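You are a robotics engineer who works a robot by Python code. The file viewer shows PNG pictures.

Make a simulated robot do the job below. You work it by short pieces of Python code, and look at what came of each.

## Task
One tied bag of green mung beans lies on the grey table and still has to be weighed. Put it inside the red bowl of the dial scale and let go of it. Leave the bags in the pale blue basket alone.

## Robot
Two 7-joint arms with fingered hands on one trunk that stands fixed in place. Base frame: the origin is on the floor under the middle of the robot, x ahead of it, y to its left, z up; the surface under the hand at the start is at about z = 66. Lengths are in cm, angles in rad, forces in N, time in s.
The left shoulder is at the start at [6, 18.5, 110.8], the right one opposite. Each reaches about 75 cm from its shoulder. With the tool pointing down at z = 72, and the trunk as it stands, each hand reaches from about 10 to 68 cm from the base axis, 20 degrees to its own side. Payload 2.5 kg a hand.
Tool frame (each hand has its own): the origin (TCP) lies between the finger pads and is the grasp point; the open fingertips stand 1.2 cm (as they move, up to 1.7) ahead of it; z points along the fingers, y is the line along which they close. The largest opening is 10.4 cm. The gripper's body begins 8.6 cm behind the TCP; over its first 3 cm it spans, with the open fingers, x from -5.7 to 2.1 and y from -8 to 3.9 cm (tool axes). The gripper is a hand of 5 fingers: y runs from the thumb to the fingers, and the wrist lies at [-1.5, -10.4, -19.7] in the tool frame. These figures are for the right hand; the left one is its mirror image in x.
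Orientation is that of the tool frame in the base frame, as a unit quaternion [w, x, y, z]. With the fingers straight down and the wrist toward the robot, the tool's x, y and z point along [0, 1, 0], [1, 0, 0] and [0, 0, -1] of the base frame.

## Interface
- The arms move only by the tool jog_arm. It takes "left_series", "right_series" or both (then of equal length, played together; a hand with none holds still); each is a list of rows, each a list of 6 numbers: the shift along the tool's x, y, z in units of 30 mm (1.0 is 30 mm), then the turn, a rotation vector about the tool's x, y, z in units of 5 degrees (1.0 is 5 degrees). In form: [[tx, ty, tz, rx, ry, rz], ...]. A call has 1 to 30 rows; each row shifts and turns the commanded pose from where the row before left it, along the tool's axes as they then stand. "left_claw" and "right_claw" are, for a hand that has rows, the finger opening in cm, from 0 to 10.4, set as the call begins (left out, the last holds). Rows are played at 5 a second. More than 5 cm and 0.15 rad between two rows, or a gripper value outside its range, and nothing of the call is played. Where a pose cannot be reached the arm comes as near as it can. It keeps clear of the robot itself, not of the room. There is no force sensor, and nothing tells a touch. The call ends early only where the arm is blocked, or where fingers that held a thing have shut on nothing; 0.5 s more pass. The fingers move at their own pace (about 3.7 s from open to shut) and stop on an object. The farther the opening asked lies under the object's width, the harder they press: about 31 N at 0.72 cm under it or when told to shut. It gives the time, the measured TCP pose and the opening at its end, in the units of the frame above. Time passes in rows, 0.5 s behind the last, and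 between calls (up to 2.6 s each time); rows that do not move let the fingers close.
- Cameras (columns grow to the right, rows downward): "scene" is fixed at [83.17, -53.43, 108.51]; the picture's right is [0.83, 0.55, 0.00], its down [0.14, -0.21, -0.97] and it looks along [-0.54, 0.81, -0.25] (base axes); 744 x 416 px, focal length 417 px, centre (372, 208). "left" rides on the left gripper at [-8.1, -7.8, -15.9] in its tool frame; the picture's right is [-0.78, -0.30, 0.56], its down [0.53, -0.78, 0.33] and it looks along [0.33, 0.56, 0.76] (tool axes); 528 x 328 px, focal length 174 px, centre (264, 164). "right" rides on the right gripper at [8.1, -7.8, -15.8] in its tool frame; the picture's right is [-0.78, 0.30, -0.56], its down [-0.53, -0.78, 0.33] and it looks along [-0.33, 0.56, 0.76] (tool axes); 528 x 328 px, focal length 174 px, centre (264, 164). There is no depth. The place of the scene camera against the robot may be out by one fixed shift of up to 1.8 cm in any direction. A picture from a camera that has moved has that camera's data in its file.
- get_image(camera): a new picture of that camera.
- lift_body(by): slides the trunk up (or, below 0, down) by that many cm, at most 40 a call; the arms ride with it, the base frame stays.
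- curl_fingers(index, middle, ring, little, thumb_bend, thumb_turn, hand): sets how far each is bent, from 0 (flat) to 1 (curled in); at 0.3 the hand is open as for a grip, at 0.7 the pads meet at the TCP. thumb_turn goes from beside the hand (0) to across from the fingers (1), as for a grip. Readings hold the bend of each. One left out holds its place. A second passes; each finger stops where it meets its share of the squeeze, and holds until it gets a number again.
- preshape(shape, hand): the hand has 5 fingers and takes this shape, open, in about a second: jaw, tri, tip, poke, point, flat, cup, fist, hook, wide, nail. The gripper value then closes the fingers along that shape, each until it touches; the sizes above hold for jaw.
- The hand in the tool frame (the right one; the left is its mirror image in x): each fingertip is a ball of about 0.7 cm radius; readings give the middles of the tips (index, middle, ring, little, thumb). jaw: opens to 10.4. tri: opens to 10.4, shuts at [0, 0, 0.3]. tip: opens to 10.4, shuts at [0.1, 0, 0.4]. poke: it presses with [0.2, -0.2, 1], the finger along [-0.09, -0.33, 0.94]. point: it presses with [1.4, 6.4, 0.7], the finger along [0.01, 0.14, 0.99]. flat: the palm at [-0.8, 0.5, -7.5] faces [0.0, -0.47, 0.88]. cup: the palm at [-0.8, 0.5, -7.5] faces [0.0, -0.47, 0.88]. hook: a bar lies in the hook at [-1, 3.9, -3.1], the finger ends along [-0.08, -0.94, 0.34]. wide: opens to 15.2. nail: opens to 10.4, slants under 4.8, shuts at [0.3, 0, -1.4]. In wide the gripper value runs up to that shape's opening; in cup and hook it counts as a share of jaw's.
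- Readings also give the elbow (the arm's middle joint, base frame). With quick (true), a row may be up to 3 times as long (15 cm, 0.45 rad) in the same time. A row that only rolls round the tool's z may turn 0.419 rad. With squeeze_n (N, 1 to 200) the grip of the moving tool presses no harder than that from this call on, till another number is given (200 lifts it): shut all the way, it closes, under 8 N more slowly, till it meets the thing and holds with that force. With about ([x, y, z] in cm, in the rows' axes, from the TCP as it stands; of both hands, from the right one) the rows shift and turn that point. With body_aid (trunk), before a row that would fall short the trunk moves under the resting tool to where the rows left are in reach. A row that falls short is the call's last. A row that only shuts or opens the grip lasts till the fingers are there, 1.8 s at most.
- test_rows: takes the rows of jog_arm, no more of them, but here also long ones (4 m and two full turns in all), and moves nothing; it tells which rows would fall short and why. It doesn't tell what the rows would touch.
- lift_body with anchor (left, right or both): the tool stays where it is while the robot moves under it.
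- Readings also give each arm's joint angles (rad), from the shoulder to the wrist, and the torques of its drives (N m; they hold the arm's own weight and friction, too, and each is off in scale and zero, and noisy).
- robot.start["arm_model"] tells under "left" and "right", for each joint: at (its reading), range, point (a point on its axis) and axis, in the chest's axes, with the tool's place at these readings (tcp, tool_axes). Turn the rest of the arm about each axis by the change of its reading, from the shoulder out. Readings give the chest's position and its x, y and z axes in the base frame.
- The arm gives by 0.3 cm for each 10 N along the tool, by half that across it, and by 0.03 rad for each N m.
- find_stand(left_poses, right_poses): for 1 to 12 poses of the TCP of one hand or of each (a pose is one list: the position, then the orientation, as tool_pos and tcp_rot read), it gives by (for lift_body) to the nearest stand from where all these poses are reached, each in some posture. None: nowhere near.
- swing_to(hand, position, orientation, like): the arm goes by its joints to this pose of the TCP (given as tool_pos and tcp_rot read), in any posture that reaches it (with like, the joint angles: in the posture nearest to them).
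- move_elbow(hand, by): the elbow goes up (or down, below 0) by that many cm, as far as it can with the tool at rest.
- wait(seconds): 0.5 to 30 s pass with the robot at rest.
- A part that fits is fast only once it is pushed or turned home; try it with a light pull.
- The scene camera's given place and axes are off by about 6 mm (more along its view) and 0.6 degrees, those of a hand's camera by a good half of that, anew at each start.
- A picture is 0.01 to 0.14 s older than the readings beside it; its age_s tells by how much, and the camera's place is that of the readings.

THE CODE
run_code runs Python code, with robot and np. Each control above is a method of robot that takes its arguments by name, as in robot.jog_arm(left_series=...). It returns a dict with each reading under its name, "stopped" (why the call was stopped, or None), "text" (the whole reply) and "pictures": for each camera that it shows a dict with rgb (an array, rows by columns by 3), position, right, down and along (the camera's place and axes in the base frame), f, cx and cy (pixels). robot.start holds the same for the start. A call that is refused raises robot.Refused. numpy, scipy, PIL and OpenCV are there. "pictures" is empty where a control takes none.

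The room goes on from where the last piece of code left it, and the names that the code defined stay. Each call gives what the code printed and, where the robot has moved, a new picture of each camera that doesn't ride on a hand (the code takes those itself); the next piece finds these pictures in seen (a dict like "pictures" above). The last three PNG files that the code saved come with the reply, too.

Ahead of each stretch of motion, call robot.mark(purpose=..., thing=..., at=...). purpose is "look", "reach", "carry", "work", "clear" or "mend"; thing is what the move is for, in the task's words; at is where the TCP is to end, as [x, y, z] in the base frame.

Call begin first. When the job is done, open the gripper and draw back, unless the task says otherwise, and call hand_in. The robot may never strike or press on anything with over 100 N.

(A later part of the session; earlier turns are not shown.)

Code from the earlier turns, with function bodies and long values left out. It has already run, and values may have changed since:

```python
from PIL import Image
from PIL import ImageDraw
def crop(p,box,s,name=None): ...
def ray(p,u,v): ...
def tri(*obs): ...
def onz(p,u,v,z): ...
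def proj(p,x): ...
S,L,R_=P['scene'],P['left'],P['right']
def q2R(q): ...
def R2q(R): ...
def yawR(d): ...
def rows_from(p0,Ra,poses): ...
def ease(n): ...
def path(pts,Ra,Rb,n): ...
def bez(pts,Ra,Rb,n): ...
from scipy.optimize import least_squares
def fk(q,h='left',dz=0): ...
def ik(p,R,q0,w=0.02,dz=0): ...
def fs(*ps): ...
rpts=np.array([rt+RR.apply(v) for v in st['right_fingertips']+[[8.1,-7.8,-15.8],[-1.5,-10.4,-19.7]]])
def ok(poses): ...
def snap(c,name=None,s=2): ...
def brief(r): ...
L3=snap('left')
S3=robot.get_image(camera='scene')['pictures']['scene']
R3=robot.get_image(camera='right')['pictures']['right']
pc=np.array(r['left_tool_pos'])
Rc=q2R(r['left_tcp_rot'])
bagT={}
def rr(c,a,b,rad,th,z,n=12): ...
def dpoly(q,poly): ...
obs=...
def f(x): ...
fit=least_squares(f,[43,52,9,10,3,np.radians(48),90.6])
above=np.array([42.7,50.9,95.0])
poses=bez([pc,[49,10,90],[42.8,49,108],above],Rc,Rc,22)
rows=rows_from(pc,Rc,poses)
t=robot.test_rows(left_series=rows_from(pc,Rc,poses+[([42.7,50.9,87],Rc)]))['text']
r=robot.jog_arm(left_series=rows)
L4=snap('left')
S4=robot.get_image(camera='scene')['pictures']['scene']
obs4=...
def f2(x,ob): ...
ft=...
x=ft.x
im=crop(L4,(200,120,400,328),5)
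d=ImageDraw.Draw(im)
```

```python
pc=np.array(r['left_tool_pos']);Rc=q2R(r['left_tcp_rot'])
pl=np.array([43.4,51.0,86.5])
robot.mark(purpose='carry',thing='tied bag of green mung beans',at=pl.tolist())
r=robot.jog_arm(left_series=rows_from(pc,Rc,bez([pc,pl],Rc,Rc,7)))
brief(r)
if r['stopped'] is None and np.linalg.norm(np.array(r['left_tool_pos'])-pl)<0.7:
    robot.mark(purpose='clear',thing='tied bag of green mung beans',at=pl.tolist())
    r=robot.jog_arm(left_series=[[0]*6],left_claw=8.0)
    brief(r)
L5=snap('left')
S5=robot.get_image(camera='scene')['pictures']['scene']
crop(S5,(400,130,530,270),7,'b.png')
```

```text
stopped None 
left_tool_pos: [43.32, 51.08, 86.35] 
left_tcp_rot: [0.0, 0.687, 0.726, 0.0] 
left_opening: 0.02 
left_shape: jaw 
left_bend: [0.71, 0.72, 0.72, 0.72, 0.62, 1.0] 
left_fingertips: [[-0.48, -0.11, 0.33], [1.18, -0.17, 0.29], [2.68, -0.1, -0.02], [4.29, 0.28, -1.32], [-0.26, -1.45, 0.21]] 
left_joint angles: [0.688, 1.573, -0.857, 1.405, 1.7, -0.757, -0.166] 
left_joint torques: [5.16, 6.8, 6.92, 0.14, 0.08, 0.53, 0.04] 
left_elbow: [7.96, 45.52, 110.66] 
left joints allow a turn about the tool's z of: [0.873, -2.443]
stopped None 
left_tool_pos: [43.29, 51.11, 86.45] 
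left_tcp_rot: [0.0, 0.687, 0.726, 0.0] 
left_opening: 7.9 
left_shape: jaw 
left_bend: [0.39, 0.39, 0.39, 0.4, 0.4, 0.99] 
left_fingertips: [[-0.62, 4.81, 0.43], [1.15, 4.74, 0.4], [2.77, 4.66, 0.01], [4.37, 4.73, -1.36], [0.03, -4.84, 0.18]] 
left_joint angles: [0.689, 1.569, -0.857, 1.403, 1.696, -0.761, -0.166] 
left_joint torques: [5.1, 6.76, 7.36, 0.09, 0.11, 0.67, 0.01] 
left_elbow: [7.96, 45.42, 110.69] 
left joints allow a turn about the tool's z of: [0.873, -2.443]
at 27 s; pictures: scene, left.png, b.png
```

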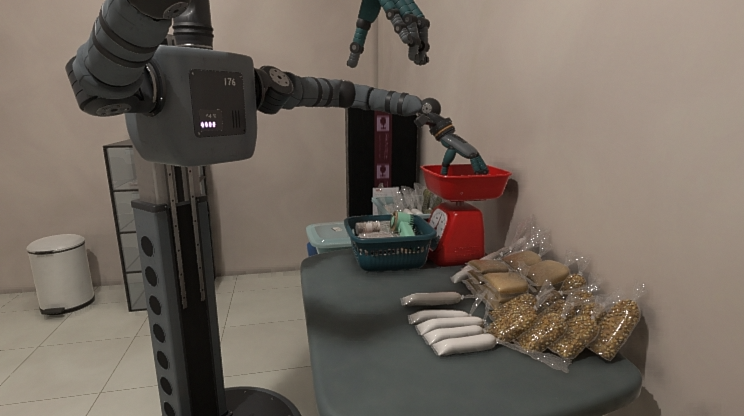

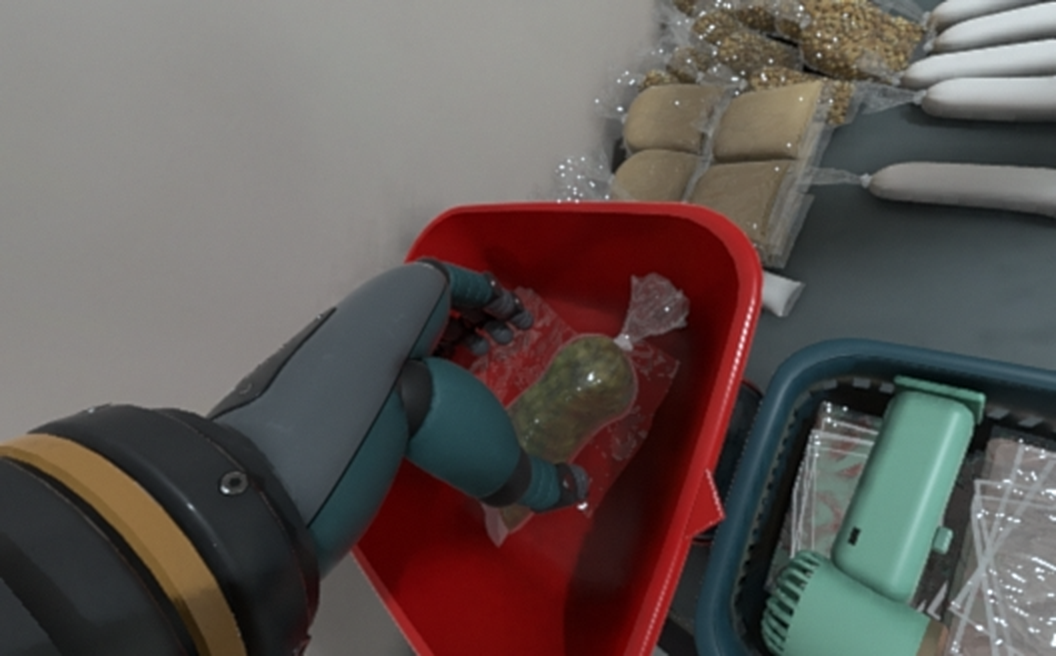

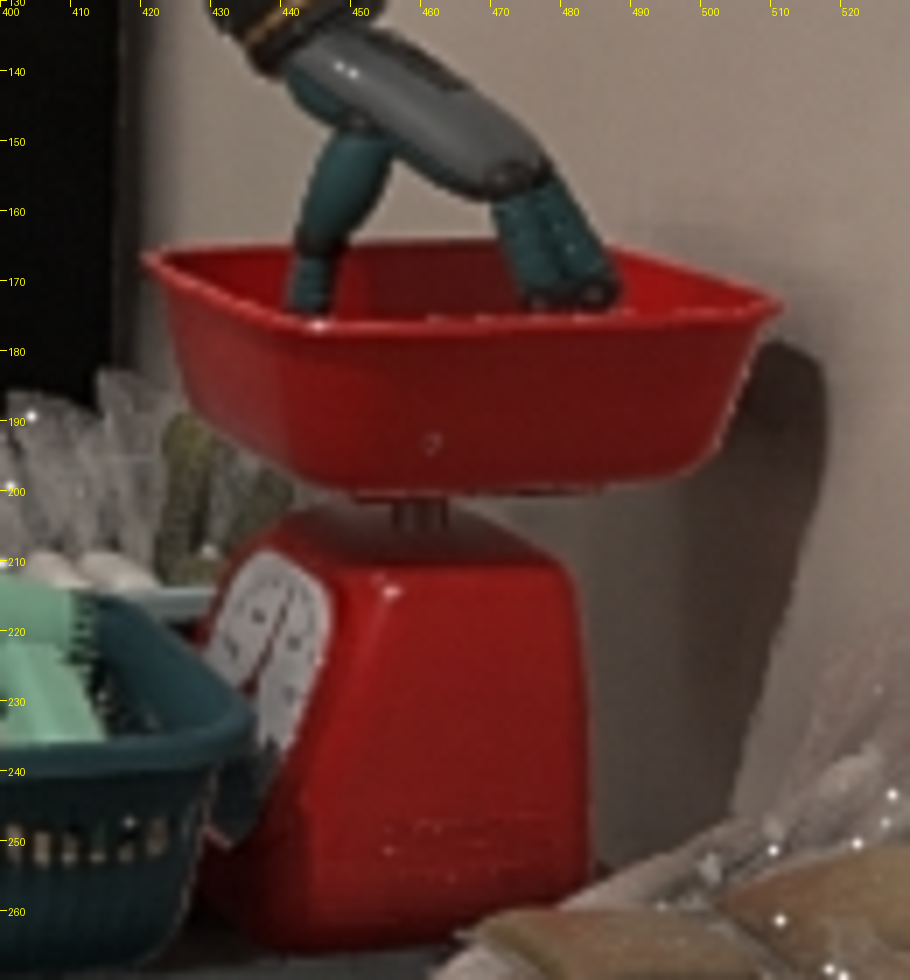

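```python
pc=np.array(r['left_tool_pos']);Rc=q2R(r['left_tcp_rot'])
end=np.array([38,45.5,106.])
poses=bez([pc,pc+[0,0,10],pc+[0,0,15],end],Rc,Rc,10)
rows=rows_from(pc,Rc,poses)
t=robot.test_rows(left_series=rows)['text'];print(t)
assert t.startswith('every')
robot.mark(purpose='clear',thing='tied bag of green mung beans',at=end.tolist())
r=robot.jog_arm(left_series=rows)
brief(r)
L6=snap('left')
crop(L6,(200,130,380,300),5,'a.png')
S6=robot.get_image(camera='scene')['pictures']['scene']
Image.fromarray(np.vstack([S['rgb'][150:416,290:670],S6['rgb'][150:416,290:670]])).resize((760,1064),Image.LANCZOS).save('b.png')
```

```text
every row is in reach
left fingertips at the last pose, as now bent (base frame): [[42.8, 45.1, 105.6], [42.7, 46.8, 105.6], [42.7, 48.5, 106.0], [42.6, 50.0, 107.4], [33.1, 45.2, 105.6]]
stopped None 
left_tool_pos: [38.04, 45.46, 106.11] 
left_tcp_rot: [0.0, 0.687, 0.726, 0.002] 
left_opening: 7.87 
left_shape: jaw 
left_bend: [0.39, 0.39, 0.39, 0.4, 0.41, 0.99] 
left_fingertips: [[-0.53, 4.71, 0.46], [1.15, 4.74, 0.4], [2.72, 4.83, 0.01], [4.37, 4.73, -1.36], [-0.07, -4.91, 0.31]] 
left_joint angles: [1.086, 1.689, -0.567, 1.688, 1.628, -1.431, 0.099] 
left_joint torques: [3.89, 4.37, 6.34, -0.13, 0.03, 0.7, -0.02] 
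left_elbow: [5.03, 45.52, 113.17] 
left joints allow a turn about the tool's z of: [1.047, -0.873]
at 33 s; pictures: scene, left.png, a.png, b.png
```

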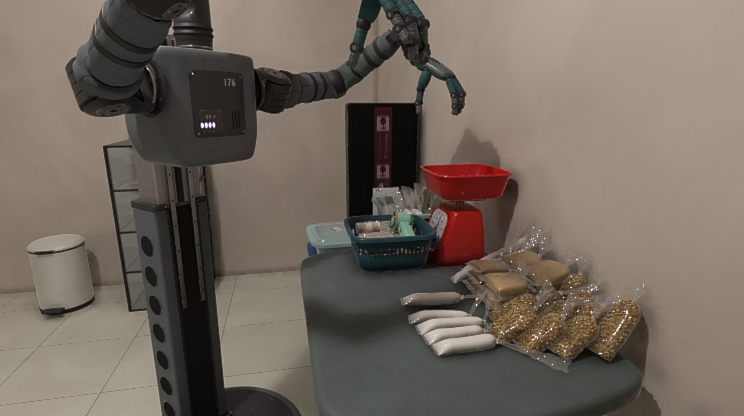

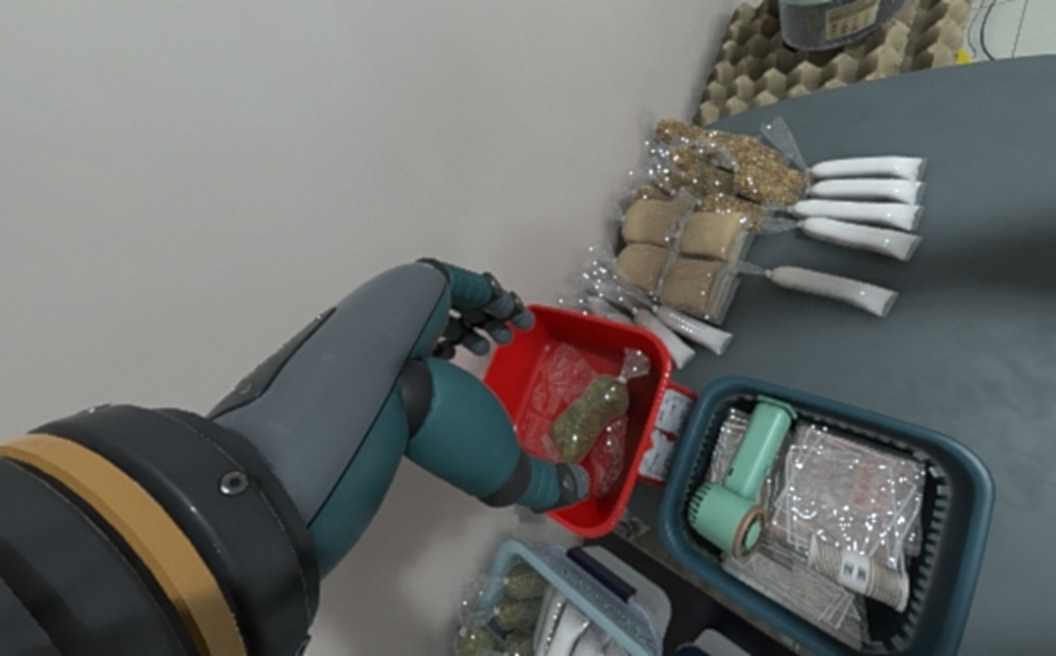

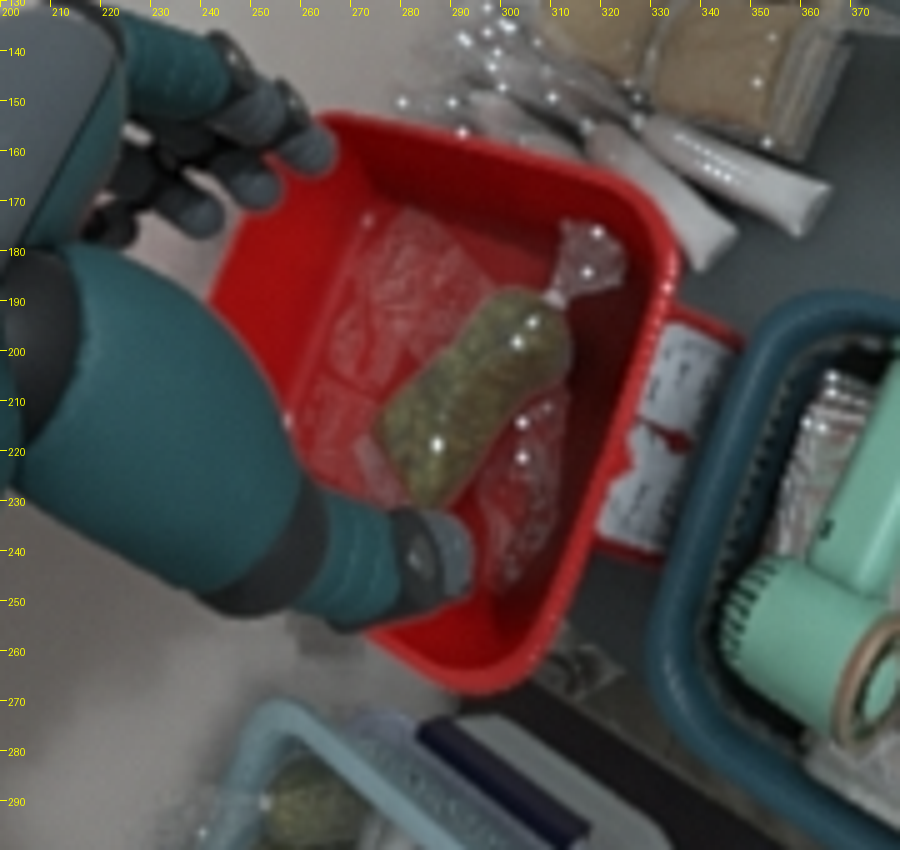

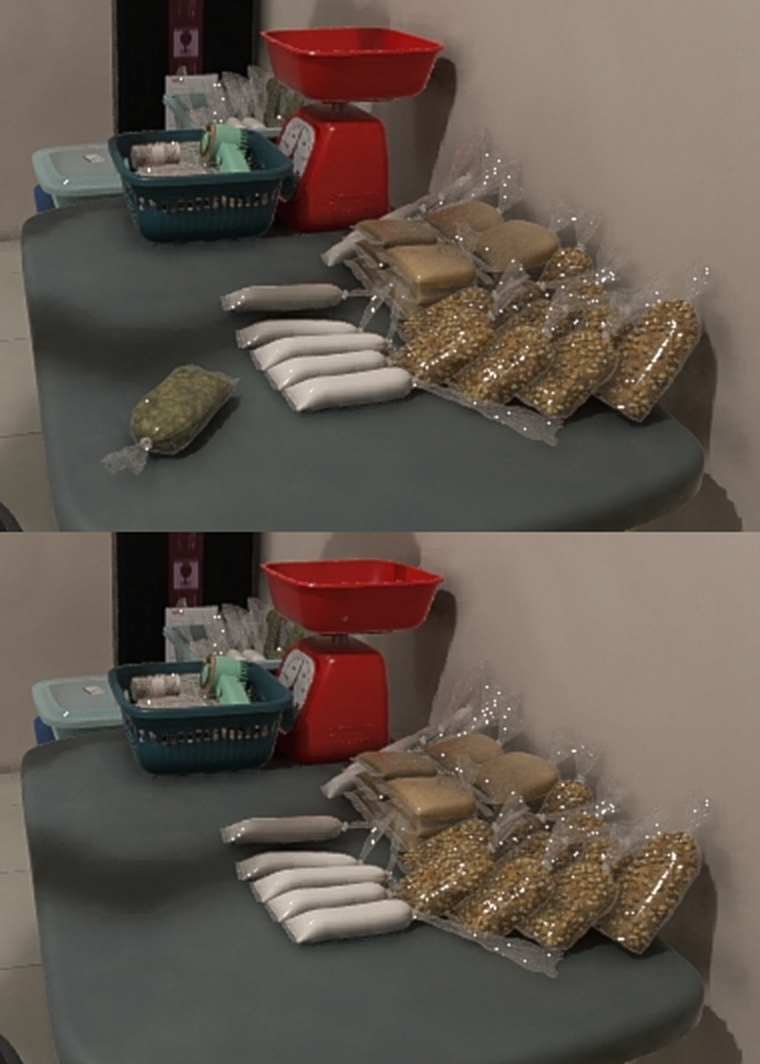

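Request:
hand_in()

```text
Handed in.
```

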